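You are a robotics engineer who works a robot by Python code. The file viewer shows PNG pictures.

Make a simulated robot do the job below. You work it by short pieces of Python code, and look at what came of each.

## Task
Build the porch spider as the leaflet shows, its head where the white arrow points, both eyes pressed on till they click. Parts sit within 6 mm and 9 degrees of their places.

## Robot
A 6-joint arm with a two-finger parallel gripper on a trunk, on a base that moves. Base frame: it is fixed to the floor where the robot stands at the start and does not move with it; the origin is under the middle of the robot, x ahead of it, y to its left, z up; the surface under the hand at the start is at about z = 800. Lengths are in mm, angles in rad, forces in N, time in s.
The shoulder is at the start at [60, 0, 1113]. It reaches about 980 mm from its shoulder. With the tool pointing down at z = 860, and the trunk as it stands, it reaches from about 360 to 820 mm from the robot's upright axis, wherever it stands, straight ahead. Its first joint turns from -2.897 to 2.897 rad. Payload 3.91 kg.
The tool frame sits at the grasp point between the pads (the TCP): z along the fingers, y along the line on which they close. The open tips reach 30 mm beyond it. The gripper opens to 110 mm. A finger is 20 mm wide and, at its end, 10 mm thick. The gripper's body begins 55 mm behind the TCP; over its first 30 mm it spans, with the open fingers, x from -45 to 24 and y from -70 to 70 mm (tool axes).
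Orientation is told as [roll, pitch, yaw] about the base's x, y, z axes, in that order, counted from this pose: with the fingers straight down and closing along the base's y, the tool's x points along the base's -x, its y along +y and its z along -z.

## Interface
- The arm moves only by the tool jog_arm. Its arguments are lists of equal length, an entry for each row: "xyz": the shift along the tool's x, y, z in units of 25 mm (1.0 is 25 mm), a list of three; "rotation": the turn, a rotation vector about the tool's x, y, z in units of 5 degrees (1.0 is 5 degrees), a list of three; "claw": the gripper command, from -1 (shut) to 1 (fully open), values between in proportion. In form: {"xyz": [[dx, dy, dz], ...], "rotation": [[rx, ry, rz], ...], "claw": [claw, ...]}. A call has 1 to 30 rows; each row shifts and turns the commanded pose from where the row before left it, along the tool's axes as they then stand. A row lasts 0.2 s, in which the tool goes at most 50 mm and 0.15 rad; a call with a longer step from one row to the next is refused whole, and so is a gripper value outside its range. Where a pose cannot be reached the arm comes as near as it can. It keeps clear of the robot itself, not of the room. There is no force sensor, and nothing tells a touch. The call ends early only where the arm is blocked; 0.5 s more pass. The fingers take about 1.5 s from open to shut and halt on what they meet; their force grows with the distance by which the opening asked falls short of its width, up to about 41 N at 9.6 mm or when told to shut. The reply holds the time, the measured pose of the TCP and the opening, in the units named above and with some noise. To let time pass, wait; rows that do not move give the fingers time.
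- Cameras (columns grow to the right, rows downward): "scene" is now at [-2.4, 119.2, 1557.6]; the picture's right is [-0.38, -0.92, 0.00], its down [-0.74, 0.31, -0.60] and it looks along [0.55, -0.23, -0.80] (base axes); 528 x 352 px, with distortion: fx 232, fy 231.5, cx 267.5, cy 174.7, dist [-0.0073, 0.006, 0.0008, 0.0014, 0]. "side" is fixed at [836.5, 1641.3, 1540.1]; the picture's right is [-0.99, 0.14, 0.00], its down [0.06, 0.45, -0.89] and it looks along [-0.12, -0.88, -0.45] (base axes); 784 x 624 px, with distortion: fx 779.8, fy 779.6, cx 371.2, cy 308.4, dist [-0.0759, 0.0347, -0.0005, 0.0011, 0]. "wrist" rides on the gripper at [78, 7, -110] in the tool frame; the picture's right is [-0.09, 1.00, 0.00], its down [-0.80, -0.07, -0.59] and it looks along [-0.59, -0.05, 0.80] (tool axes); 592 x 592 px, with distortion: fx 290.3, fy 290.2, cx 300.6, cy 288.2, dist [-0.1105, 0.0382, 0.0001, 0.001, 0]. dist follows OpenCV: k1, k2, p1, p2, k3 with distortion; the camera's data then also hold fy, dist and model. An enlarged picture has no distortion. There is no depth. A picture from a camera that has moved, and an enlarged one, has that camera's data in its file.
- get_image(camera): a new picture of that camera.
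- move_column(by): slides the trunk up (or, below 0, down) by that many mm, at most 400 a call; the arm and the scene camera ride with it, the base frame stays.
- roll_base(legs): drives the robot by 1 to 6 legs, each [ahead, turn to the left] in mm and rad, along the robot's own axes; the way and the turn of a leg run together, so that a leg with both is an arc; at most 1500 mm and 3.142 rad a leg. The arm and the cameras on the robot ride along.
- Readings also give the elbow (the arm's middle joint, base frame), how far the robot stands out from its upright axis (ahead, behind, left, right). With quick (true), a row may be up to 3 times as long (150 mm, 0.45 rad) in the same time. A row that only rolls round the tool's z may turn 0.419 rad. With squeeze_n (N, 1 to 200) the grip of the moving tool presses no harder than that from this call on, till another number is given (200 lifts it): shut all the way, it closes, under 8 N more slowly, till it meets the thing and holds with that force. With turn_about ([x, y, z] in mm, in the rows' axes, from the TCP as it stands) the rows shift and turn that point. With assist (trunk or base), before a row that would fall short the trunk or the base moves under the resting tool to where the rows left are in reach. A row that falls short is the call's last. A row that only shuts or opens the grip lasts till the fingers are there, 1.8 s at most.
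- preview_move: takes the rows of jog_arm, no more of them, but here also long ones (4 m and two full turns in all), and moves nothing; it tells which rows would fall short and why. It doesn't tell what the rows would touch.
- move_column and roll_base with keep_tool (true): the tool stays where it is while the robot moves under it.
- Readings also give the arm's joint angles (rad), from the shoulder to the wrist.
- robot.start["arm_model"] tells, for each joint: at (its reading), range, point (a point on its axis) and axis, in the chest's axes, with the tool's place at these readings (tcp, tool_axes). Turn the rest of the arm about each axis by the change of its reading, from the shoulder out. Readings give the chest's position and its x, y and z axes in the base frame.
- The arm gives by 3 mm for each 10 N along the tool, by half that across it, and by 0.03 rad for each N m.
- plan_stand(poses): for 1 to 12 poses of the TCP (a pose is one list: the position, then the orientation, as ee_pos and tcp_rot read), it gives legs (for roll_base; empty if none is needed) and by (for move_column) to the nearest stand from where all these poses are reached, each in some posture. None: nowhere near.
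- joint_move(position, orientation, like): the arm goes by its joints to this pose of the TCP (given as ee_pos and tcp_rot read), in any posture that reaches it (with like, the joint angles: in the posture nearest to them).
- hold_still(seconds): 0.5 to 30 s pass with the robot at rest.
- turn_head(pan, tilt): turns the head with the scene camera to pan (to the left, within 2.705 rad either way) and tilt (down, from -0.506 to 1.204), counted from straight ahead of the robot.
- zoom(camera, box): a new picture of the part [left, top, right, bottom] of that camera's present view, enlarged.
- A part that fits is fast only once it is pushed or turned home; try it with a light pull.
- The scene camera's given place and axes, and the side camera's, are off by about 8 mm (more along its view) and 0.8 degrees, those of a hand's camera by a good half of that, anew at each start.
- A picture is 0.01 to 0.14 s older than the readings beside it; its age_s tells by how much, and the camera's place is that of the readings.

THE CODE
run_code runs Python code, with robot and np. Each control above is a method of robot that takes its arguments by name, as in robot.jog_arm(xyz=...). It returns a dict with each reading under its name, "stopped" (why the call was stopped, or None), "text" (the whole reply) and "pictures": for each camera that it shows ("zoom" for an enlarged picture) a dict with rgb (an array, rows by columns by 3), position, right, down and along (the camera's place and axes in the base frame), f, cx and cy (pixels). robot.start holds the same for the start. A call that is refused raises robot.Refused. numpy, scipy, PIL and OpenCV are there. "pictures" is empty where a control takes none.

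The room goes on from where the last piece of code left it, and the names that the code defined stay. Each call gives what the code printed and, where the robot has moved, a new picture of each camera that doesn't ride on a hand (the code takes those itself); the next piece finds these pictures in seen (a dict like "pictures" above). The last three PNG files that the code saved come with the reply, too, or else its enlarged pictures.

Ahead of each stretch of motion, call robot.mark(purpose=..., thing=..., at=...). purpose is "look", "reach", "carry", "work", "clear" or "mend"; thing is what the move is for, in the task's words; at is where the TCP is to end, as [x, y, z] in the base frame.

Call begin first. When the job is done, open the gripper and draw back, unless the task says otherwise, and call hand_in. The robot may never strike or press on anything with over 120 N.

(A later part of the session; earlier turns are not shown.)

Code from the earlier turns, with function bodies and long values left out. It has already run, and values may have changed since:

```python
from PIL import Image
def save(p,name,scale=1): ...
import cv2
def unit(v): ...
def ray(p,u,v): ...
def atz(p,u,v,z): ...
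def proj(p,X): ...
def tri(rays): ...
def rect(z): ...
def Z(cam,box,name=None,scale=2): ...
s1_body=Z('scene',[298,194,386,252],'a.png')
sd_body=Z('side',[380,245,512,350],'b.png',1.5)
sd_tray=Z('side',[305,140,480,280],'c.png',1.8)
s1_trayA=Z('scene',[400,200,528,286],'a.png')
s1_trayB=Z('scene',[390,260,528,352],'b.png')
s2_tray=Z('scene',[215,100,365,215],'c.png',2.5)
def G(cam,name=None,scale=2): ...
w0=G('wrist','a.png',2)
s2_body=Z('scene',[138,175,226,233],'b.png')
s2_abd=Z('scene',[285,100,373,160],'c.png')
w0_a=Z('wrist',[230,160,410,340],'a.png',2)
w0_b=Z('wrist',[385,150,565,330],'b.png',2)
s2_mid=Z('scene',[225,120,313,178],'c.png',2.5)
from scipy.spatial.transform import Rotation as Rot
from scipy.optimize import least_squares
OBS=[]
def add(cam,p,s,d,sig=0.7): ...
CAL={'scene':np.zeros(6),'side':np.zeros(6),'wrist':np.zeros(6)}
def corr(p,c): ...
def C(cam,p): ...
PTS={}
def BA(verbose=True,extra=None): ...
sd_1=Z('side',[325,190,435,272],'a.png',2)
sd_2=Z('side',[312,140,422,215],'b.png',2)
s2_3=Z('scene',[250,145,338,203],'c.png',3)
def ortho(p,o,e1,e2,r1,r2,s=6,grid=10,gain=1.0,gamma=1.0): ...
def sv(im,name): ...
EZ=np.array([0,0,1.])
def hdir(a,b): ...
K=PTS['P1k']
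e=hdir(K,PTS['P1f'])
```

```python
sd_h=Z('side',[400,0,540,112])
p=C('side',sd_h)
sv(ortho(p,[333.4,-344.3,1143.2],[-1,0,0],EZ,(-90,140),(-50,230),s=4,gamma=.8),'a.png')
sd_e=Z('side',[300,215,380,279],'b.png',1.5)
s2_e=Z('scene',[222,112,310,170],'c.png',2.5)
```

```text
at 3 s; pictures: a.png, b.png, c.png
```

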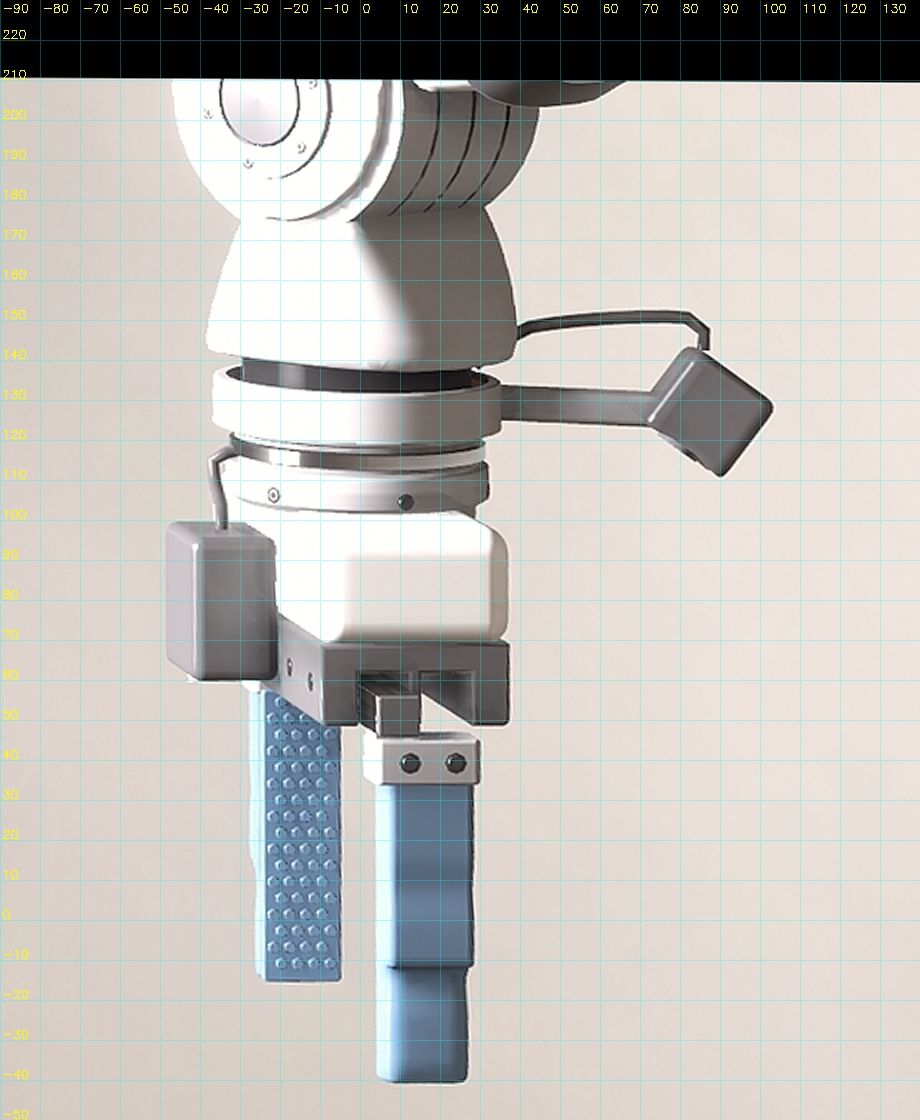

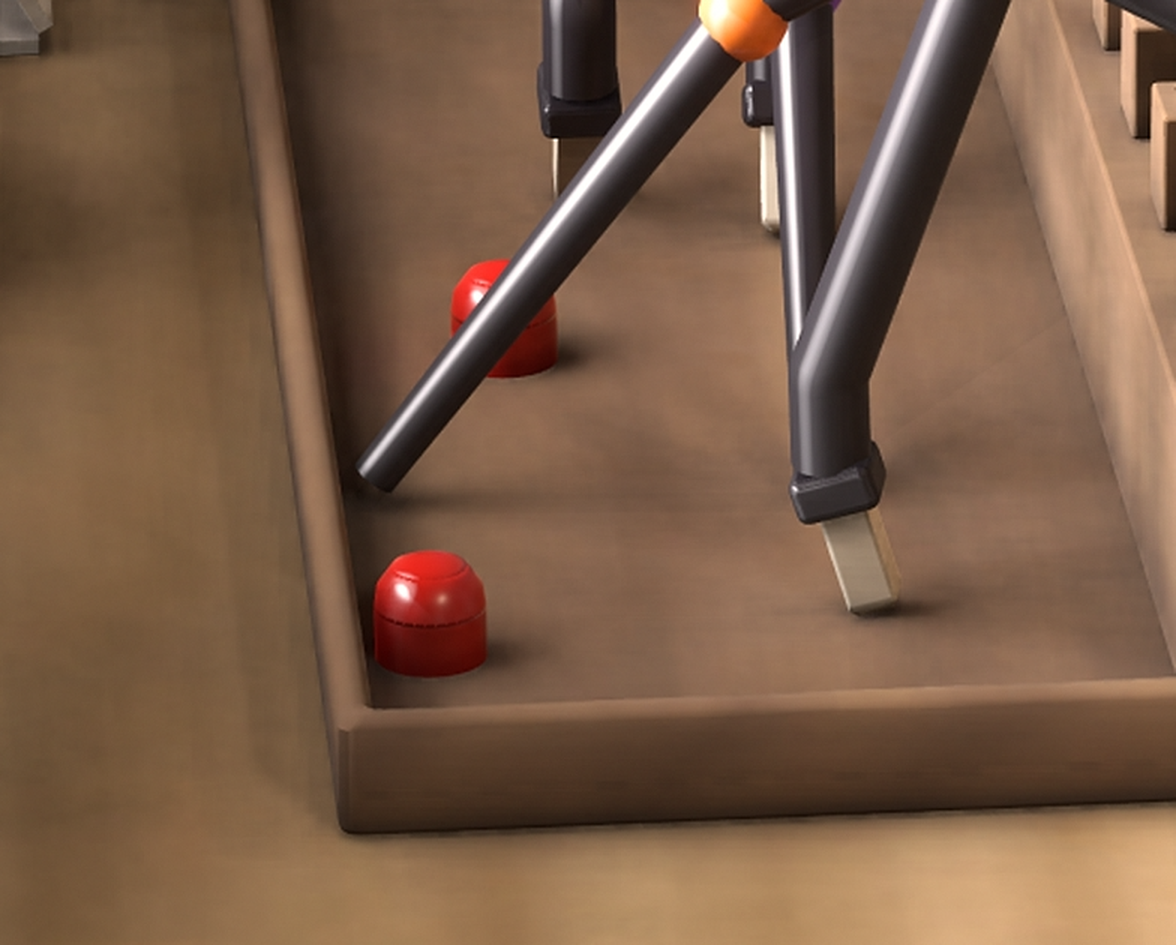

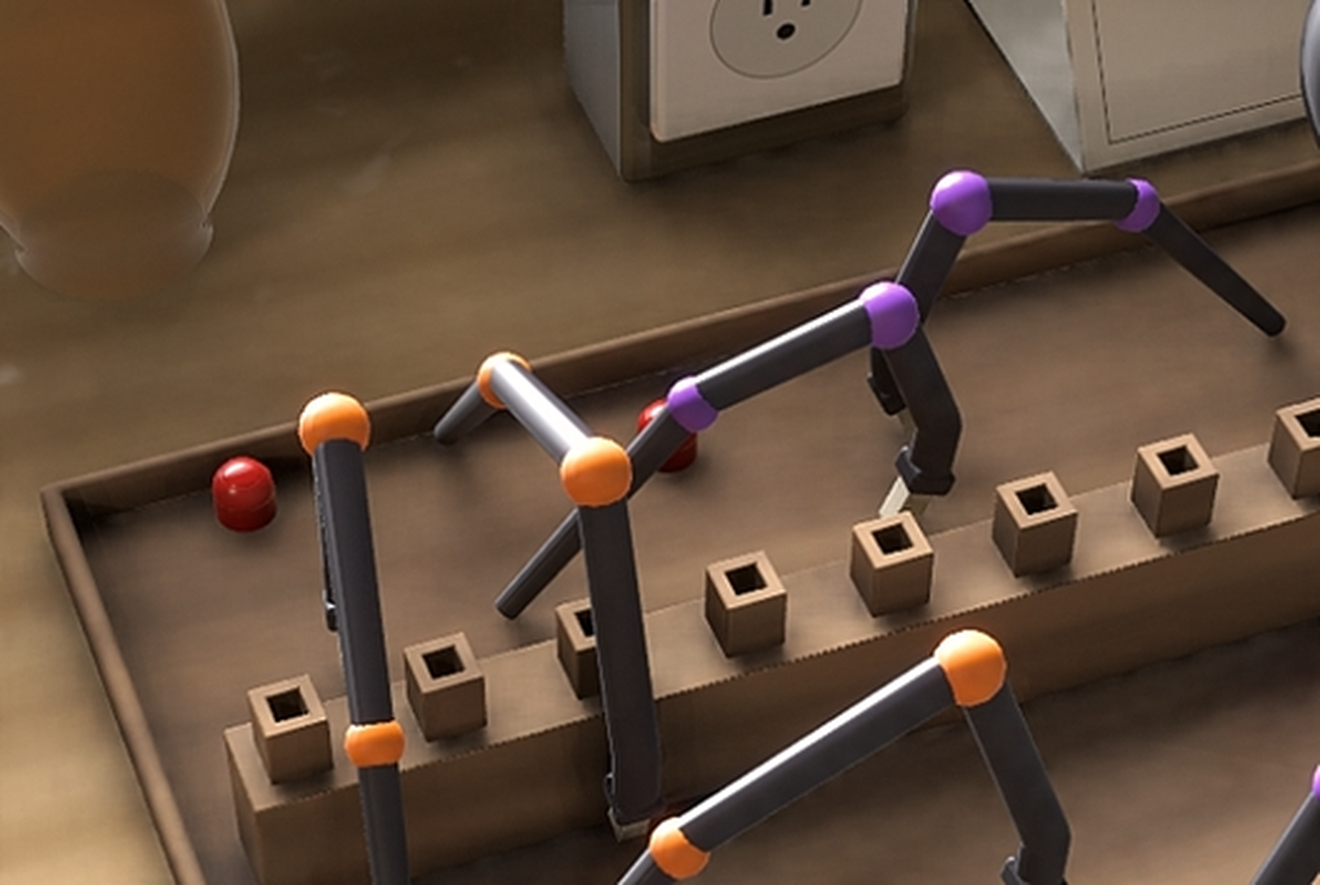

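```python
R0=np.diag([-1.,1,-1])
def RPY(r): return Rot.from_euler('xyz',r).as_matrix()@R0
def toRPY(R): return Rot.from_matrix(R@R0).as_euler('xyz')
def RY(yaw_deg,pitch_deg=0,roll_deg=0): return RPY(np.radians([roll_deg,pitch_deg,yaw_deg]))
ST={'p':np.array(robot.start['ee_pos'],float),'R':RY(0),'w':110.,'yaw':0.}
LAST={}
LOG=[]
def claw(w): return float(np.clip(w/55-1,-1,1))
def rows_from(poses):
    p,R=ST['p'].copy(),ST['R'].copy(); xyz=[];rot=[];cl=[]
    for q,Q,w in poses:
        xyz.append((R.T@(q-p)/25).tolist()); rot.append((np.degrees(Rot.from_matrix(R.T@Q).as_rotvec())/5).tolist()); cl.append(claw(w)); p,R=q,Q
    return dict(xyz=xyz,rotation=rot,claw=cl)
def cur6():
    e=np.degrees(toRPY(ST['R'])); y=e[2]+360*round((ST['yaw']-e[2])/360)
    return np.array([*ST['p'],y,e[1],e[0],ST['w']])
def plan(wps,v=40,wv=7.5,blend=0.35,nmin=2,ease=True):
    # wps: [x,y,z,yaw,pitch,roll,width] (deg, yaw unwrapped); smooth path, at most v mm and wv deg a row
    P=np.array([cur6()]+[np.array(w,float) for w in wps])
    def dist(a,b): return max(np.linalg.norm(a[:3]-b[:3])/v,np.linalg.norm(a[3:6]-b[3:6])/wv,1e-4)
    pts=[P[0]]
    for i in range(1,len(P)-1):
        la,lb=dist(P[i-1],P[i]),dist(P[i],P[i+1]); r=min(blend*la,blend*lb,1.2)
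        a=P[i]+(P[i-1]-P[i])*r/la; b=P[i]+(P[i+1]-P[i])*r/lb
        for t in np.linspace(0,1,9): pts.append((1-t)**2*a+2*t*(1-t)*P[i]+t*t*b)
    pts.append(P[-1]); pts=np.array(pts)
    s=np.concatenate([[0],np.cumsum([dist(a,b) for a,b in zip(pts[:-1],pts[1:])])]); L=s[-1]
    n=max(nmin,int(np.ceil(L+(1.6 if ease else 0))))
    wgt=np.ones(n)
    if ease and n>=3: wgt[0]=.45; wgt[-1]=.3
    if ease and n>=5: wgt[-2]=.7; wgt[1]=.95
    t=np.cumsum(wgt)/wgt.sum()*L
    return np.array([[np.interp(x,s,pts[:,k]) for k in range(7)] for x in t])
def poses_of(T): return [(t[:3].copy(),RY(t[3],t[4],t[5]),t[6]) for t in T]
def run(T,quiet=False,**kw):
    T=np.array(T,float)
    for i in range(0,len(T),30):
        ps=poses_of(T[i:i+30]); r=robot.jog_arm(**rows_from(ps),**kw)
        ST['p'],ST['R'],ST['w']=ps[-1]; ST['yaw']=T[i:i+30][-1][3]
        LAST.clear(); LAST.update(r); LOG.append((cur6(),r['ee_pos'],r['tcp_rot'],r['gripper_width'],r['joint angles'],r['chest position']))
        if r['stopped']: print('STOPPED',r['stopped']); print(r['text']); break
    if not quiet: print('cmd',cur6().round(2),'| meas',r['ee_pos'],np.degrees(r['tcp_rot'])[::-1].round(2),'w',r['gripper_width'],'q',r['joint angles'],'chest',r['chest position'],'t',r['time_s'])
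    return r
def go(*wps,v=40,wv=7.5,blend=.35,nmin=2,ease=True,**kw): return run(plan(wps,v,wv,blend,nmin,ease),**kw)
def grip(w,n=1,**kw):
    t=cur6(); t[6]=w; return run([t]*n,**kw)
def preview(*wps,**kw):
    T=plan(wps,**kw); T=T[np.unique(np.linspace(0,len(T)-1,min(30,len(T))).astype(int))]
    print(robot.preview_move(**rows_from(poses_of(T)))['text'])
preview([573,-390,1010,0,0,0,50],[573,-390,912,0,0,0,50])
robot.mark(purpose='reach',thing='abdomen',at=[560,-390,1010])
r=go([560,-390,1010,0,0,0,60])
print(r['text'],r['pictures'].keys())
w1=G('wrist','a.png',2)
```

```text
every row is in reach
cmd [ 560. -390. 1010.    0.    0.    0.   60.] | meas [557.7, -389.5, 1008.0] [-0.11  0.06 -0.06] w 59.7 q [0.661, 0.75, 0.0, 1.388, -0.002, 1.005, -0.658] chest [0.3, -0.9, 1112.9] t 5.9
time_s: 5.9
ee_pos: [557.7, -389.5, 1008.0]
tcp_rot: [-0.001, 0.001, -0.002]
gripper_width: 59.7
joint angles: [0.661, 0.75, 0.0, 1.388, -0.002, 1.005, -0.658]
elbow: [297.6, -183.7, 1379.0]
joints allow a turn about the tool's z of: [3.665, -2.269]
trunk travel left (down, up): [-538.0, 72.0]
robot x, y, heading: [-0.6, -0.5, -0.001]
stands out: [617.0, 260.0, 263.0, 445.0]
chest position: [0.3, -0.9, 1112.9]
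chest axes: [[1.0, 0.0, -0.0002], [0.0, 1.0, 0.0], [0.0002, 0.0, 1.0]]
head pan, tilt: [-0.389, 0.929] dict_keys([])
at 6 s; pictures: scene, side, a.png
```

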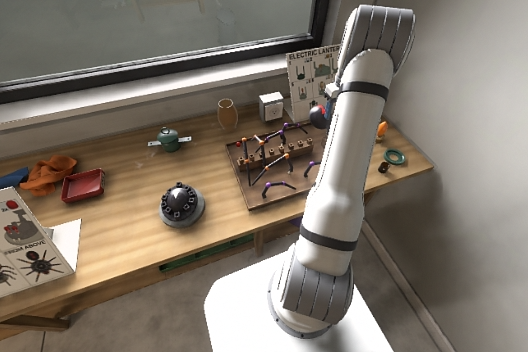

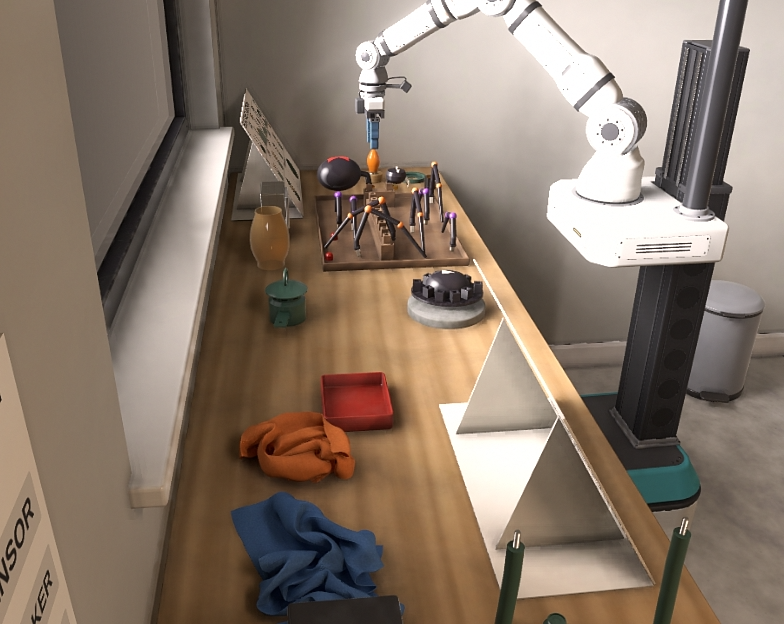

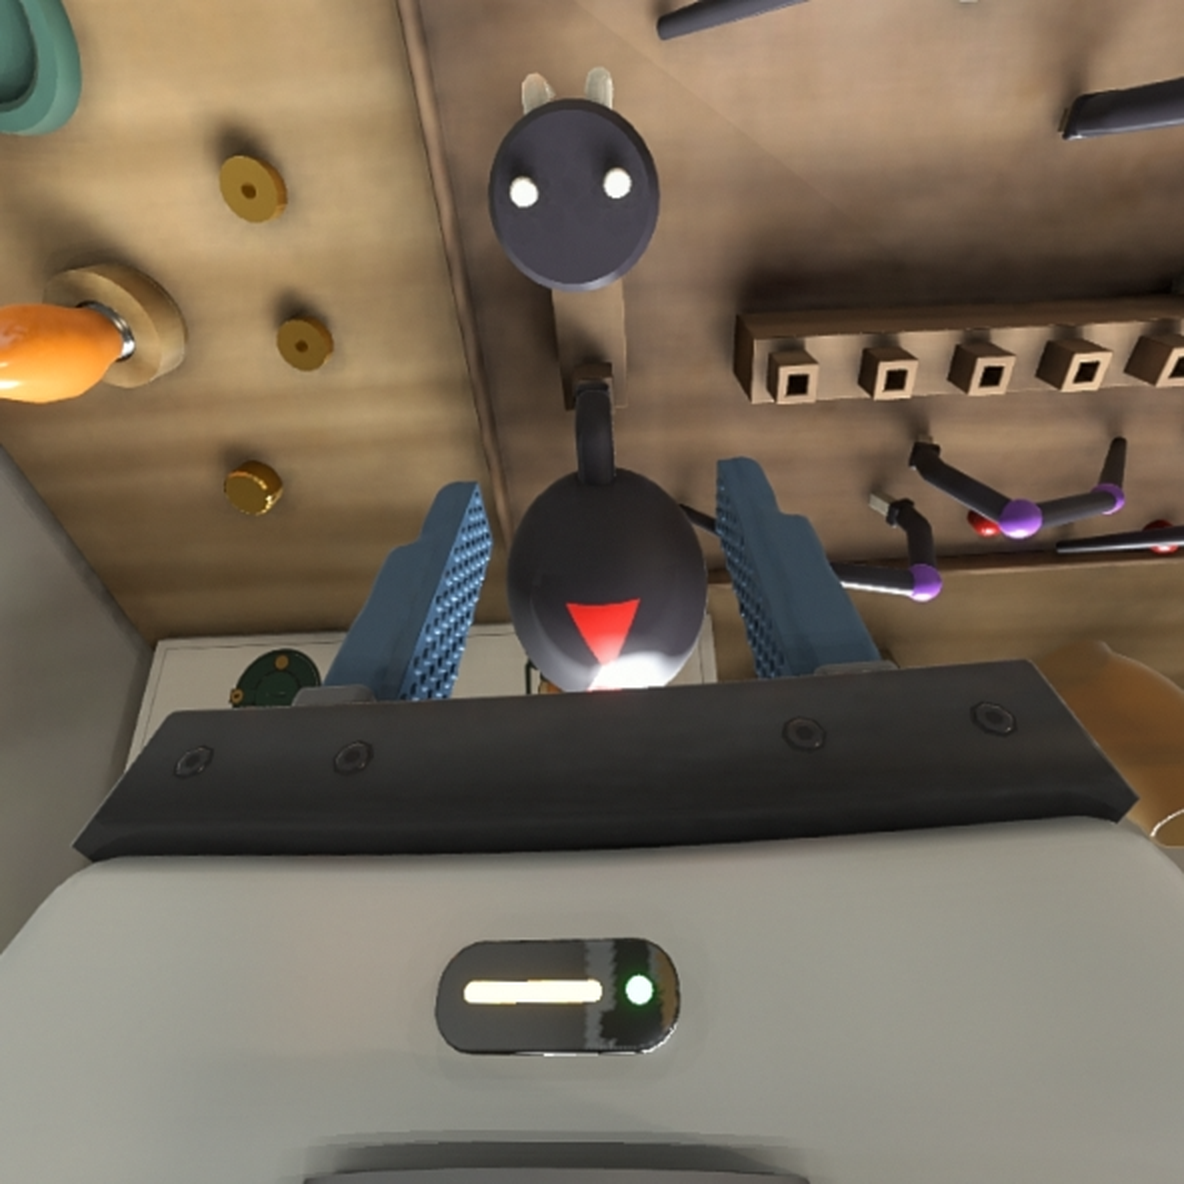

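```python
w1_a=Z('wrist',[215,30,435,250],'a.png',2)
w1_b=Z('wrist',[205,160,395,350],'b.png',2)
w1_c=Z('wrist',[390,130,592,332],'c.png',2)
sd_h1=Z('side',[320,100,430,188])
for i in range(4): print(G('wrist')['position'])
```

```text
[ 481.8 -381.8 1118.5]
[ 481.8 -381.8 1118.5]
[ 481.8 -381.8 1118.5]
[ 481.8 -381.8 1118.5]
at 6 s; pictures: a.png, b.png, c.png
```

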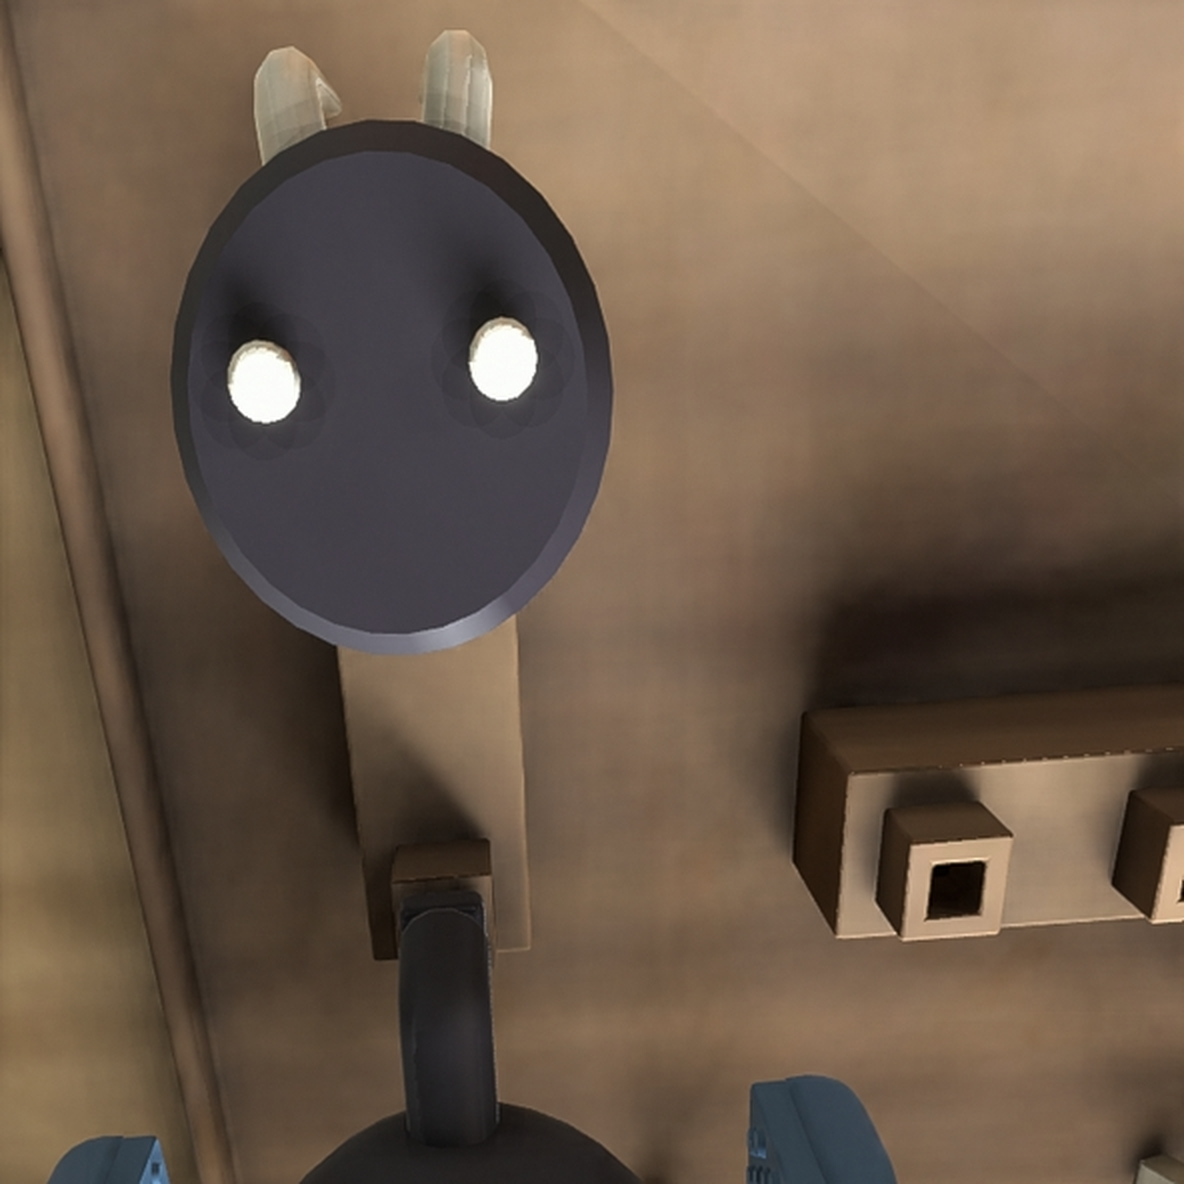

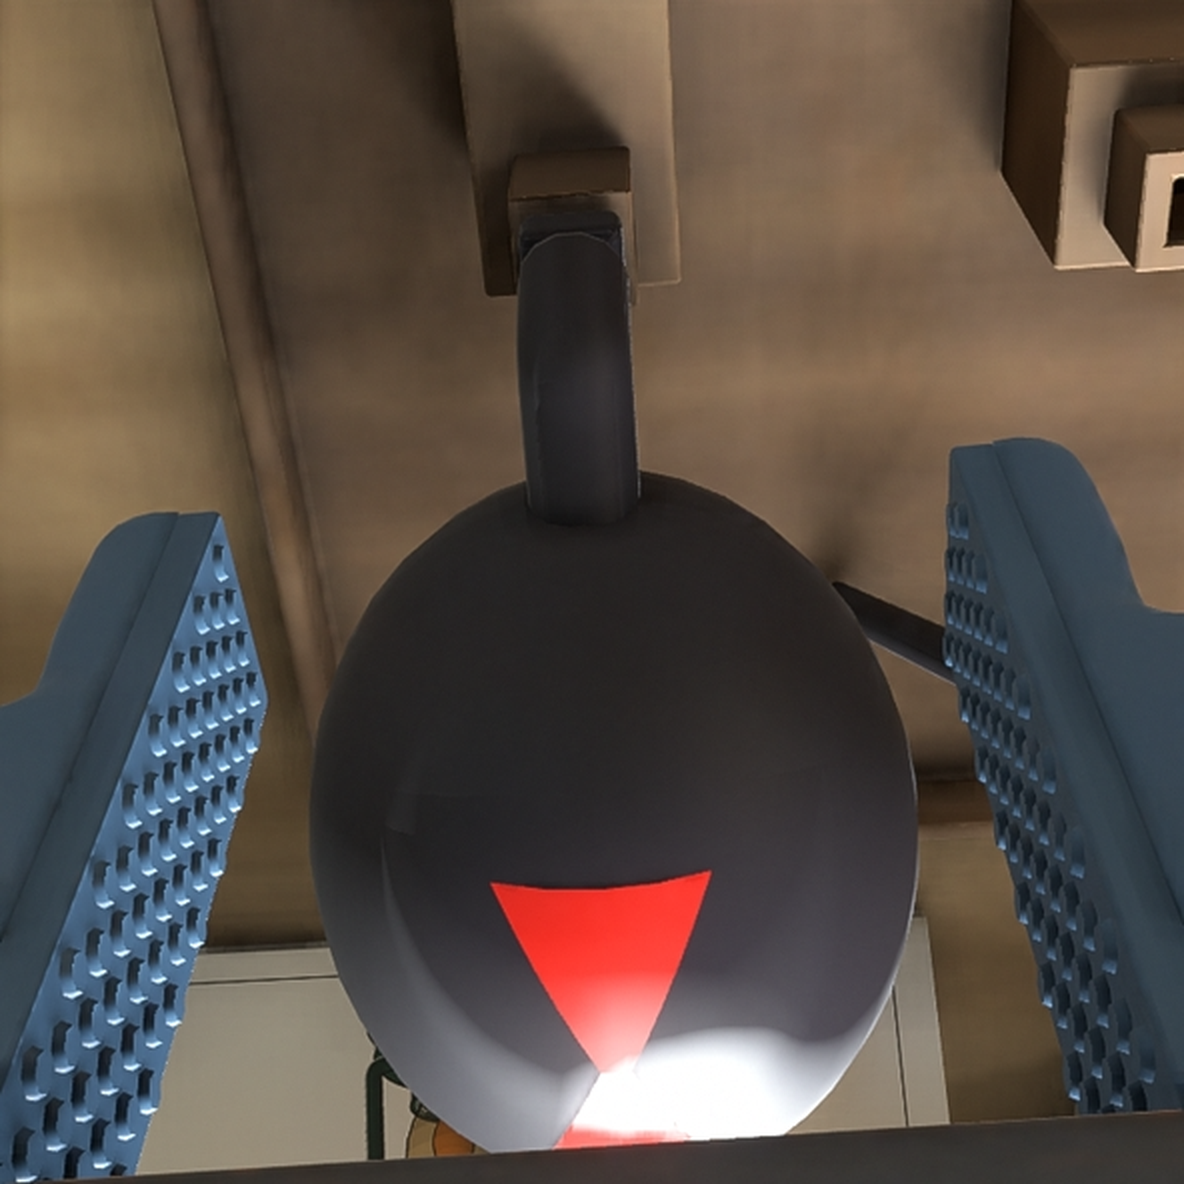

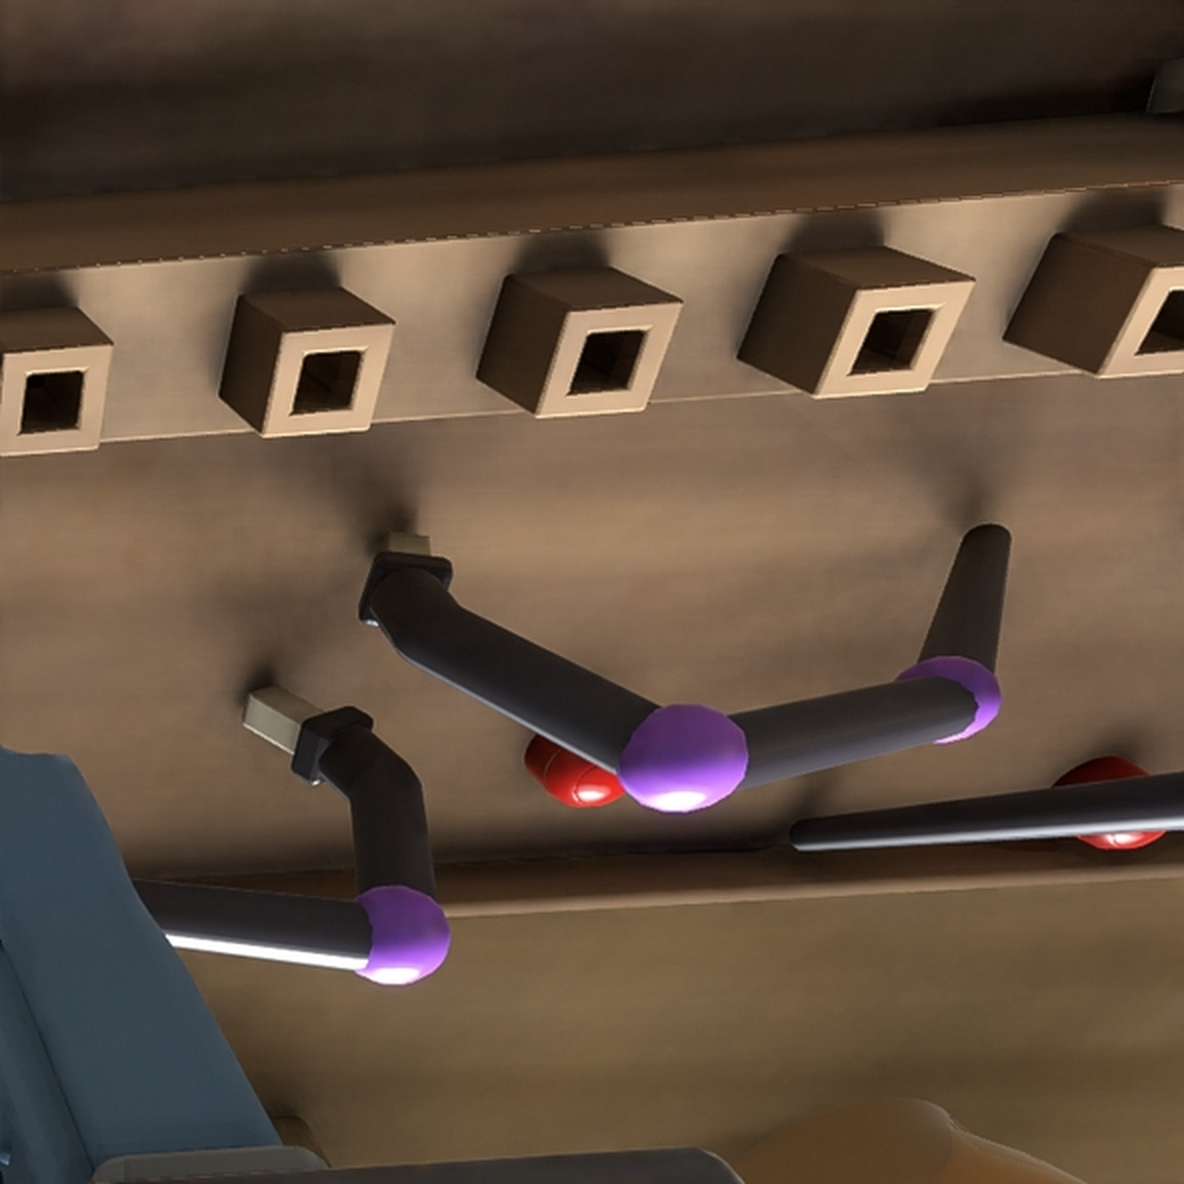

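```python
r=robot.get_image(camera='wrist'); print({k:v for k,v in r.items() if k!='pictures'})
print({k:v for k,v in r['pictures']['wrist'].items() if k!='rgb'})
print({k:v for k,v in w1.items() if k!='rgb'})
print({k:v for k,v in w1_a.items() if k!='rgb'})
print({k:v for k,v in robot.start['pictures'].items() if k=='wrist'}.keys())
```

```text
{'stopped': None, 'text': 'taken', 'taken': ''}
{'position': array([ 481.8, -381.8, 1118.5]), 'right': array([ 0.09 ,  0.996, -0.001]), 'down': array([ 0.802, -0.072,  0.593]), 'along': array([ 0.59 , -0.054, -0.805]), 'f': 290.3, 'cx': 300.6, 'cy': 288.2, 'fy': 290.2, 'dist': array([-0.111,  0.038,  0.   ,  0.001,  0.   ]), 'model': 'radial', 'age_s': 0.034}
{'position': array([ 481.8, -381.8, 1118.5]), 'right': array([ 0.09 ,  0.996, -0.001]), 'down': array([ 0.802, -0.072,  0.593]), 'along': array([ 0.59 , -0.054, -0.805]), 'f': 290.3, 'cx': 300.6, 'cy': 288.2, 'fy': 290.2, 'dist': array([-0.111,  0.038,  0.   ,  0.001,  0.   ]), 'model': 'radial', 'age_s': 0.034}
{'position': array([ 481.8, -381.8, 1118.5]), 'right': array([ 0.09 ,  0.996, -0.001]), 'down': array([ 0.802, -0.072,  0.593]), 'along': array([ 0.59 , -0.054, -0.805]), 'f': 711.9, 'cx': 231.6, 'cy': 685.9, 'age_s': 0.034}
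dict_keys(['wrist'])
at 6 s; pictures: none, as the robot has not moved
```

```python
AM=robot.start['arm_model']
def FK(q,chest=None):
    R=np.eye(3);t=np.zeros(3)
    for i in range(7):
        ax=np.array(AM['axis'][i],float)
        if np.linalg.norm(ax)<.5: continue
        Ri=Rot.from_rotvec(unit(ax)*(q[i]-AM['at'][i])).as_matrix(); pt=np.array(AM['point'][i])
        t=t+R@(pt-Ri@pt); R=R@Ri
    return R@np.array(AM['tcp'])+t+np.array(chest if chest is not None else [0.1,-0.9,1112.9]), R@np.array(AM['tool_axes']).T
print(FK(robot.start['joint angles'])[0],FK(LAST['joint angles'],LAST['chest position'])[0])
r=robot.hold_still(seconds=0.5); print(r['ee_pos'],r['tcp_rot'],r['joint angles'],FK(r['joint angles'],r['chest position'])[0],G('wrist')['position'])
print(robot.start['pictures']['wrist']['position'])
```

```text
[ 333.311 -344.53  1142.896] [ 559.217 -389.387 1008.151]
[557.8, -389.7, 1007.6] [0.001, 0.001, -0.002] [0.661, 0.75, 0.0, 1.388, -0.002, 1.005, -0.66] [ 559.217 -389.387 1008.151] [ 481.9 -382.1 1118.1]
[ 253.9 -336.9 1252.8]
at 6 s; pictures: scene, side
```

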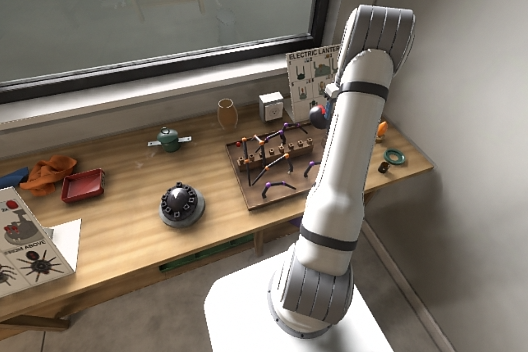

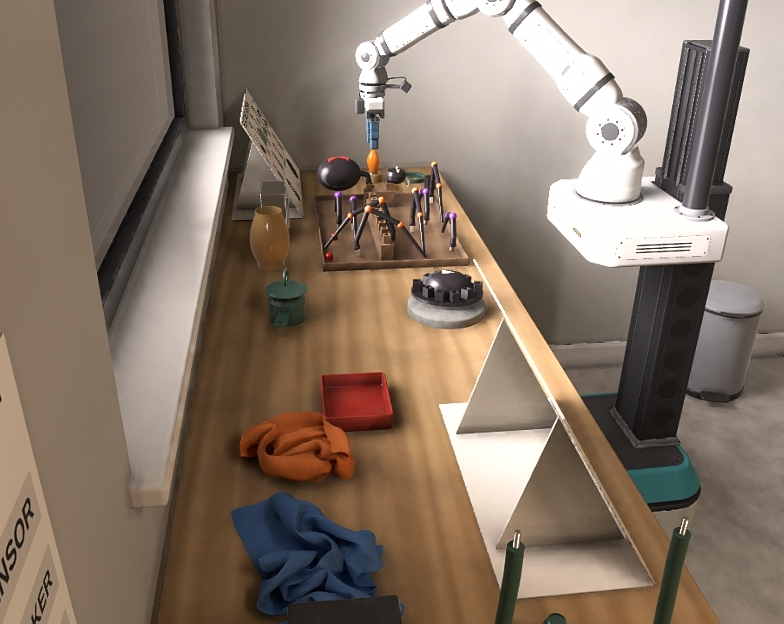

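```python
add('wrist',w1_a,2,dict(studL=(503,359),studR=(264,382),k8=(955,889)))
add('wrist',w1_c,2,dict(k8=(50,401),k7=(327,381),k6=(607,361),k5=(892,341),P3k=(683,758),P3a=(948,700),P4k=(403,935),P3f=(988,540),O2f=(800,834)))
add('wrist',w1_b,2,dict(P4f=(840,592),hgL=(712,870),hgR=(490,882)))
add('scene',s2_abd,2,dict(hgL=(446,168),hgR=(519,148)))
add('side',sd_2,2,dict(hgL=(529,394),studL=(1232,522),studR=(1211,479),k8=(860,857),k7=(884,931),P4k=(380,877),P3k=(590,943),O2k=(994,960),O1k=(802,1083),O2a=(549,1179),O3k=(1470,821)))
s=BA()
for k in ['k8','k7','k1','studL','studR','H','B','P3k','hgL','hgR']: print(k,PTS[k].round(1))
# hand seen from the side at the two poses
sd_h1=Z('side',[320,30,460,142])
p=C('side',sd_h1)
a=ortho(C('side',sd_h),[333.4,-344.3,1143.2],[-1,0,0],EZ,(-60,120),(-50,170),s=4,gamma=.8)
b=ortho(p,[557.8,-389.6,1007.8],[-1,0,0],EZ,(-60,120),(-50,170),s=4,gamma=.8)
sv(np.hstack([a,b]),'a.png')
```

```text
scene [ 3.38 -6.55  6.13] [-0.344  0.051 -0.624]
side [-3.26 -0.62 -7.79] [-0.348 -0.085 -0.248]
wrist [-0.18  1.53  7.45] [-0.888 -0.445  0.061]
scene rms 0.71 []
scene rms 0.76 []
side rms 0.15 []
side rms 0.76 [('O3a', [0.3, 3.5])]
scene rms 1.1 [('O2f', [3.7, -2.8]), ('P4f', [-3.2, -0.1])]
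scene rms 0.64 []
scene rms 0.47 []
scene rms 0.61 []
scene rms 0.79 []
wrist rms 0.79 []
wrist rms 0.8 []
wrist rms 0.44 []
wrist rms 0.64 []
wrist rms 1.32 [('P4f', [-2.6, 1.1])]
side rms 0.6 []
k8 [ 575.2 -309.2  872.5]
k7 [ 576.2 -266.9  872.6]
k1 [581.4 -13.  873.2]
studL [ 494.  -379.7  912.2]
studR [ 493.5 -407.7  912.3]
H [433.3 256.1 867. ]
B [555.5 231.1 867.4]
P3k [ 637.  -205.6  894.4]
hgL [ 628.9 -382.6  941.7]
hgR [ 627.7 -410.8  942.8]
at 6 s; pictures: a.png
```

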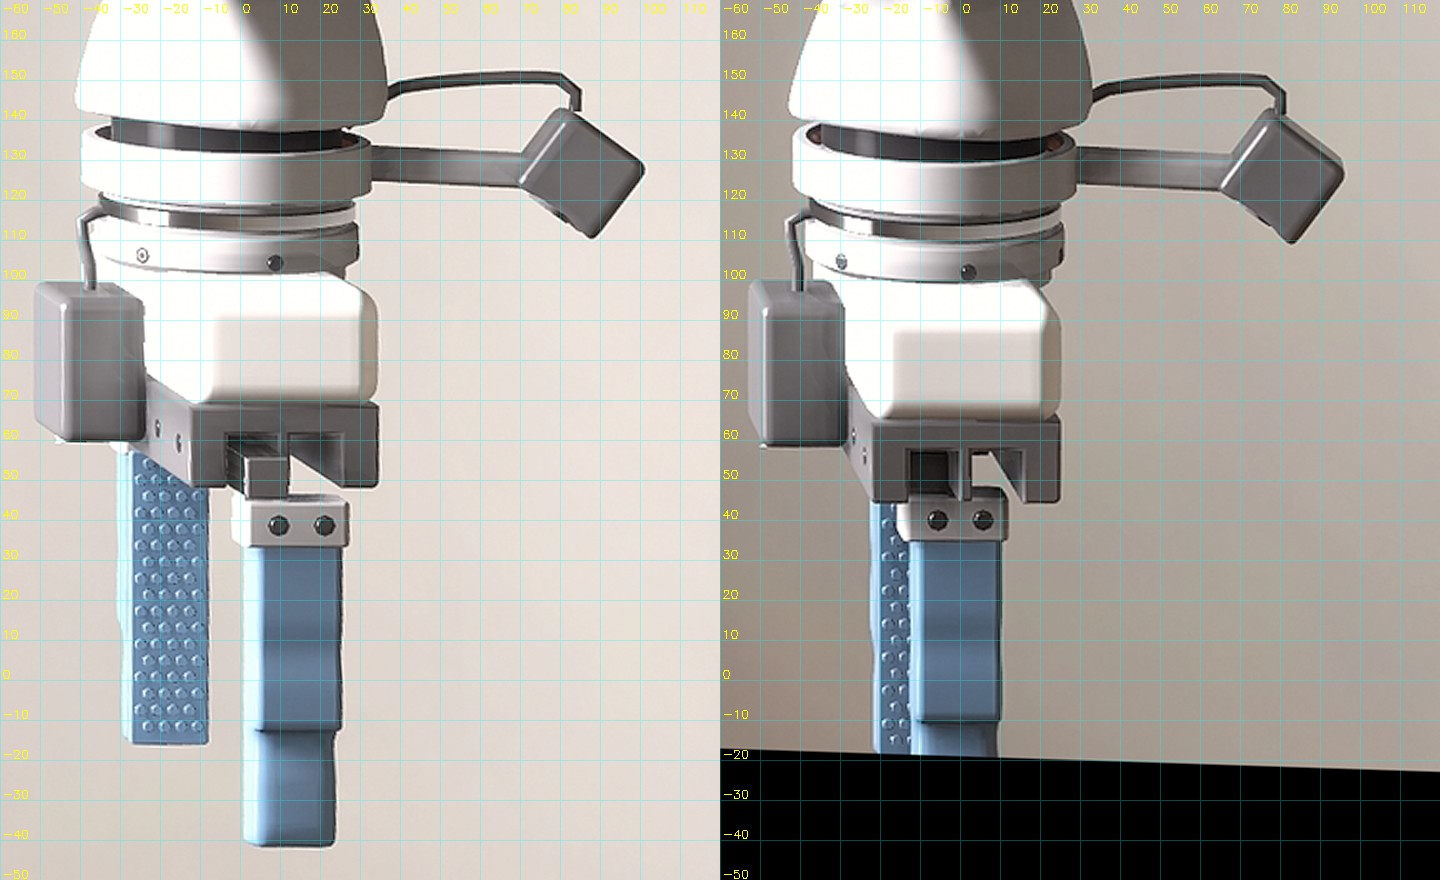

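```python
def camR(p):
    R=np.array([p['right'],p['down'],p['along']],float).T; U,_,Vt=np.linalg.svd(R); return U@Vt
RM=(RY(0).T@camR(w0)); TM=np.array([78,7.3,-110.])
def tool_of(p):
    R=camR(p)@RM.T; return np.array(p['position'])-R@TM, R
def TP():
    p,R=tool_of(G('wrist')); e=np.degrees(toRPY(R)); y=e[2]+360*round((ST['yaw']-e[2])/360)
    return np.array([*p,y,e[1],e[0]])
print(tool_of(w0)[0],tool_of(w1)[0],TP())
FING=[] # pic, tool point, uv
def addf(p,s,L):
    for X,(u,v) in L: FING.append((p,np.array(X,float),np.array([(u+.5)/s-.5,(v+.5)/s-.5])))
addf(w1_b,2,[((10,-30,30),(219,513)),((-10,-30,30),(268,700)),((10,30,30),(951,447))])
addf(w0_b,2,[((10,55,30),(146,530)),((-10,55,30),(121,728))])
for p,X,uv in FING:
    t,R=tool_of(p); o,d=ray(C('wrist',p),*uv); o=R.T@(o-t); d=R.T@d
    print(X,(o+d*(30-o[2])/d[2]).round(2))
```

```text
[ 331.9 -344.2 1142.8] [ 559.702 -389.175 1008.435] [ 559.799 -389.452 1008.032   -0.01     0.052   -0.02 ]
[ 10. -30.  30.] [  4.38 -33.43  30.  ]
[-10. -30.  30.] [-15.1  -33.27  30.  ]
[10. 30. 30.] [ 4.78 29.1  30.  ]
[10. 55. 30.] [ 4.59 54.59 30.  ]
[-10.  55.  30.] [-15.1   54.91  30.  ]
at 6 s; pictures: none, as the robot has not moved
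```

```python
def ex_f(P,c):
    r=[]
    for p,X,uv in FING:
        t,R=tool_of(p); Y=X.copy(); Y[1]+=np.sign(Y[1])*0.9
        r.append((proj(corr(p,c['wrist']),t+R@Y)[0]-uv)/1.0)
    return np.concatenate(r)
s=BA(extra=ex_f); print(ex_f(PTS,CAL).round(1))
for k in ['k8','k7','k1','studL','studR','H','B','P3k','hgL','hgR','O1f','O4f','P1f']: print(k,PTS[k].round(1))
zk=PTS['k8'][2]
a=ortho(C('wrist',w1_a),[0,0,zk],[0,-1,0],[1,0,0],(350,430),(450,620),s=7,gamma=.6)
b=ortho(C('side',sd_2),[0,-393+8,0],[1,0,0],EZ,(540,640),(830,1000),s=7,gamma=.6)
sv(np.hstack([a,b]),'a.png')
```

```text
scene [ 3.26 -3.24  8.83] [-0.326  0.116 -0.544]
side [-1.96 -3.89 -0.72] [-0.432 -0.001 -0.196]
wrist [ 1.54 -3.55  6.23] [-1.035 -0.525  0.152]
scene rms 0.75 []
scene rms 0.76 []
side rms 0.18 []
side rms 0.8 [('O3a', [0.5, 3.4])]
scene rms 1.14 [('O2f', [3.7, -3.2]), ('P4f', [-3.4, -0.2])]
scene rms 0.7 []
scene rms 0.49 []
scene rms 0.64 []
scene rms 0.76 []
wrist rms 1.06 [('P4f', [2.8, -3.1])]
wrist rms 0.78 []
wrist rms 0.48 []
wrist rms 0.62 []
wrist rms 1.3 [('P4f', [-2.8, 0.8])]
side rms 0.58 []
[-0.2 -1.7  0.2  2.   1.  -0.3  0.4 -1.5 -1.7  1.5]
k8 [ 570.8 -307.8  872. ]
k7 [ 571.9 -265.7  872.1]
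k1 [577.4 -13.  872.9]
studL [ 489.8 -377.8  911.4]
studR [ 489.2 -405.6  911.5]
H [430.3 254.9 867. ]
B [551.9 229.8 867.3]
P3k [ 632.5 -204.7  893.9]
hgL [ 624.1 -380.8  940.8]
hgR [ 622.8 -408.8  942. ]
O1f [484.  -13.3 811.2]
O4f [ 395.3 -235.8  811. ]
P1f [ 408.8 -170.1  810. ]
at 6 s; pictures: a.png
```

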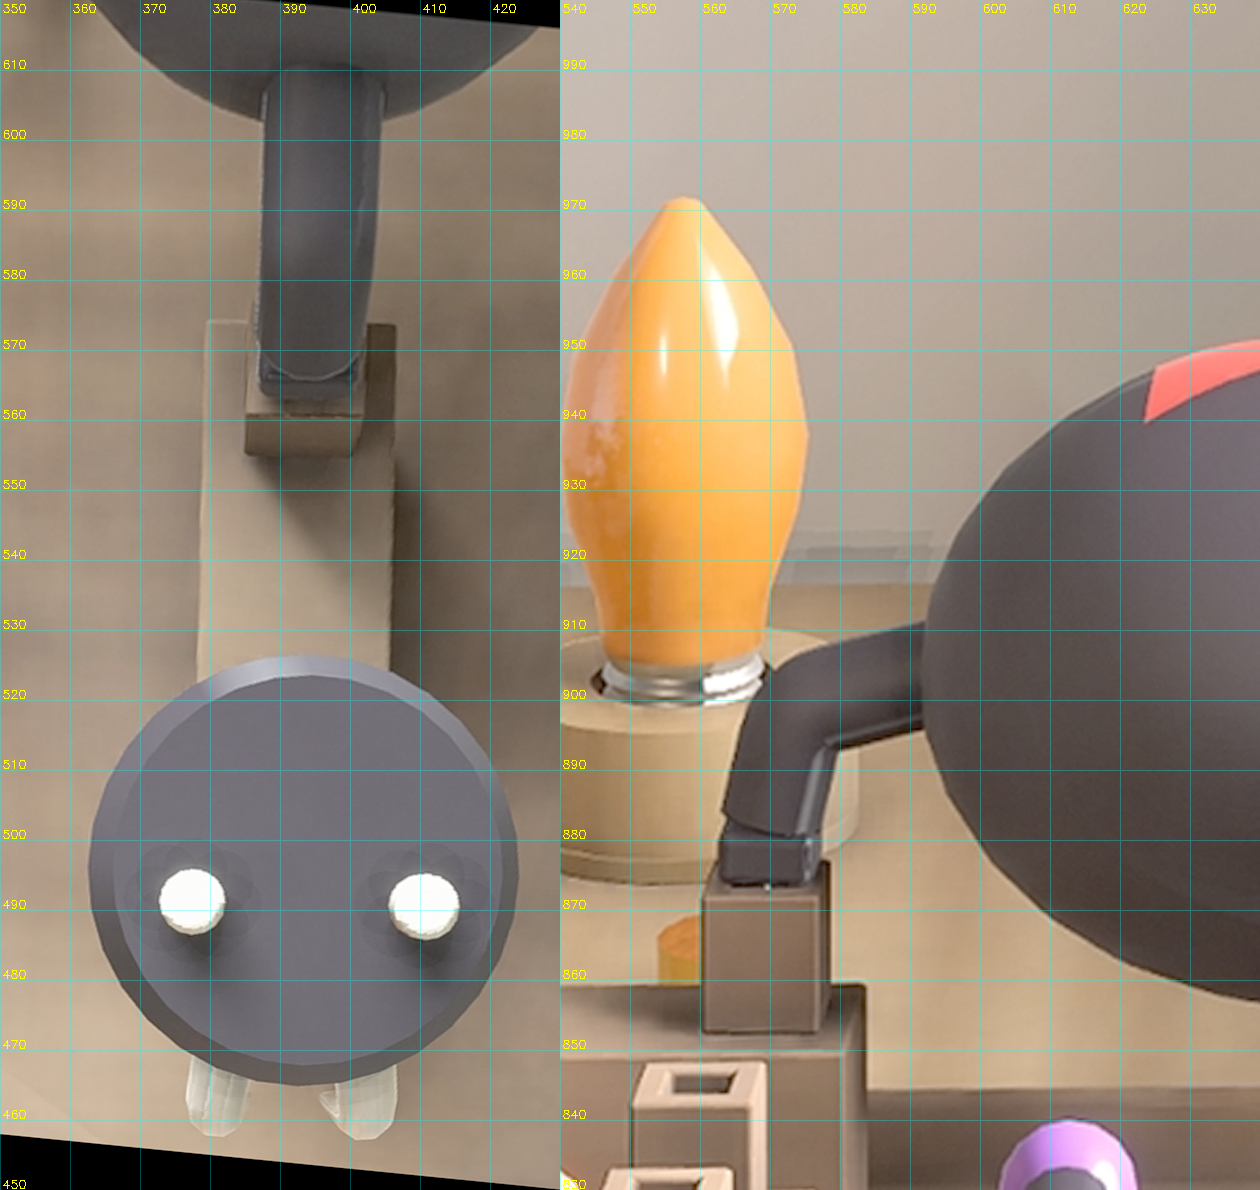

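```python
robot.mark(purpose='reach',thing='abdomen',at=[574.5,-393.6,911])
r=go([574.7,-394.2,975,-1.4,0,0,36],[574.7,-394.2,913,-1.4,0,0,32],v=25)
print(TP())
def WZ(X,half,name=None,scale=2,cam='wrist'):
    p=C(cam,G(cam)); u,v=proj(p,X)[0]; H,W=p['rgb'].shape[:2]; hx=half*W/H
    u=np.clip(u,hx,W-hx); v=np.clip(v,half,H-half)
    return Z(cam,[int(u-hx),int(v-half),int(u+hx),int(v+half)],name,scale)
w2_a=WZ([574,-393.5,890],80,'a.png',1.7)
sd3=WZ([574,-393.5,900],45,'b.png',1.5,'side')
```

```text
cmd [ 574.7 -394.2  913.    -1.4    0.     0.    32. ] | meas [575.5, -394.1, 912.7] [-1.15  0.   -0.17] w 32.4 q [0.653, 0.916, 0.0, 1.353, 0.0, 0.869, -0.632] chest [0.4, -0.9, 1112.9] t 8.3
[ 574.852 -394.258  911.878   -1.008   -0.205    0.011]
at 8 s; pictures: scene, side, a.png, b.png
```

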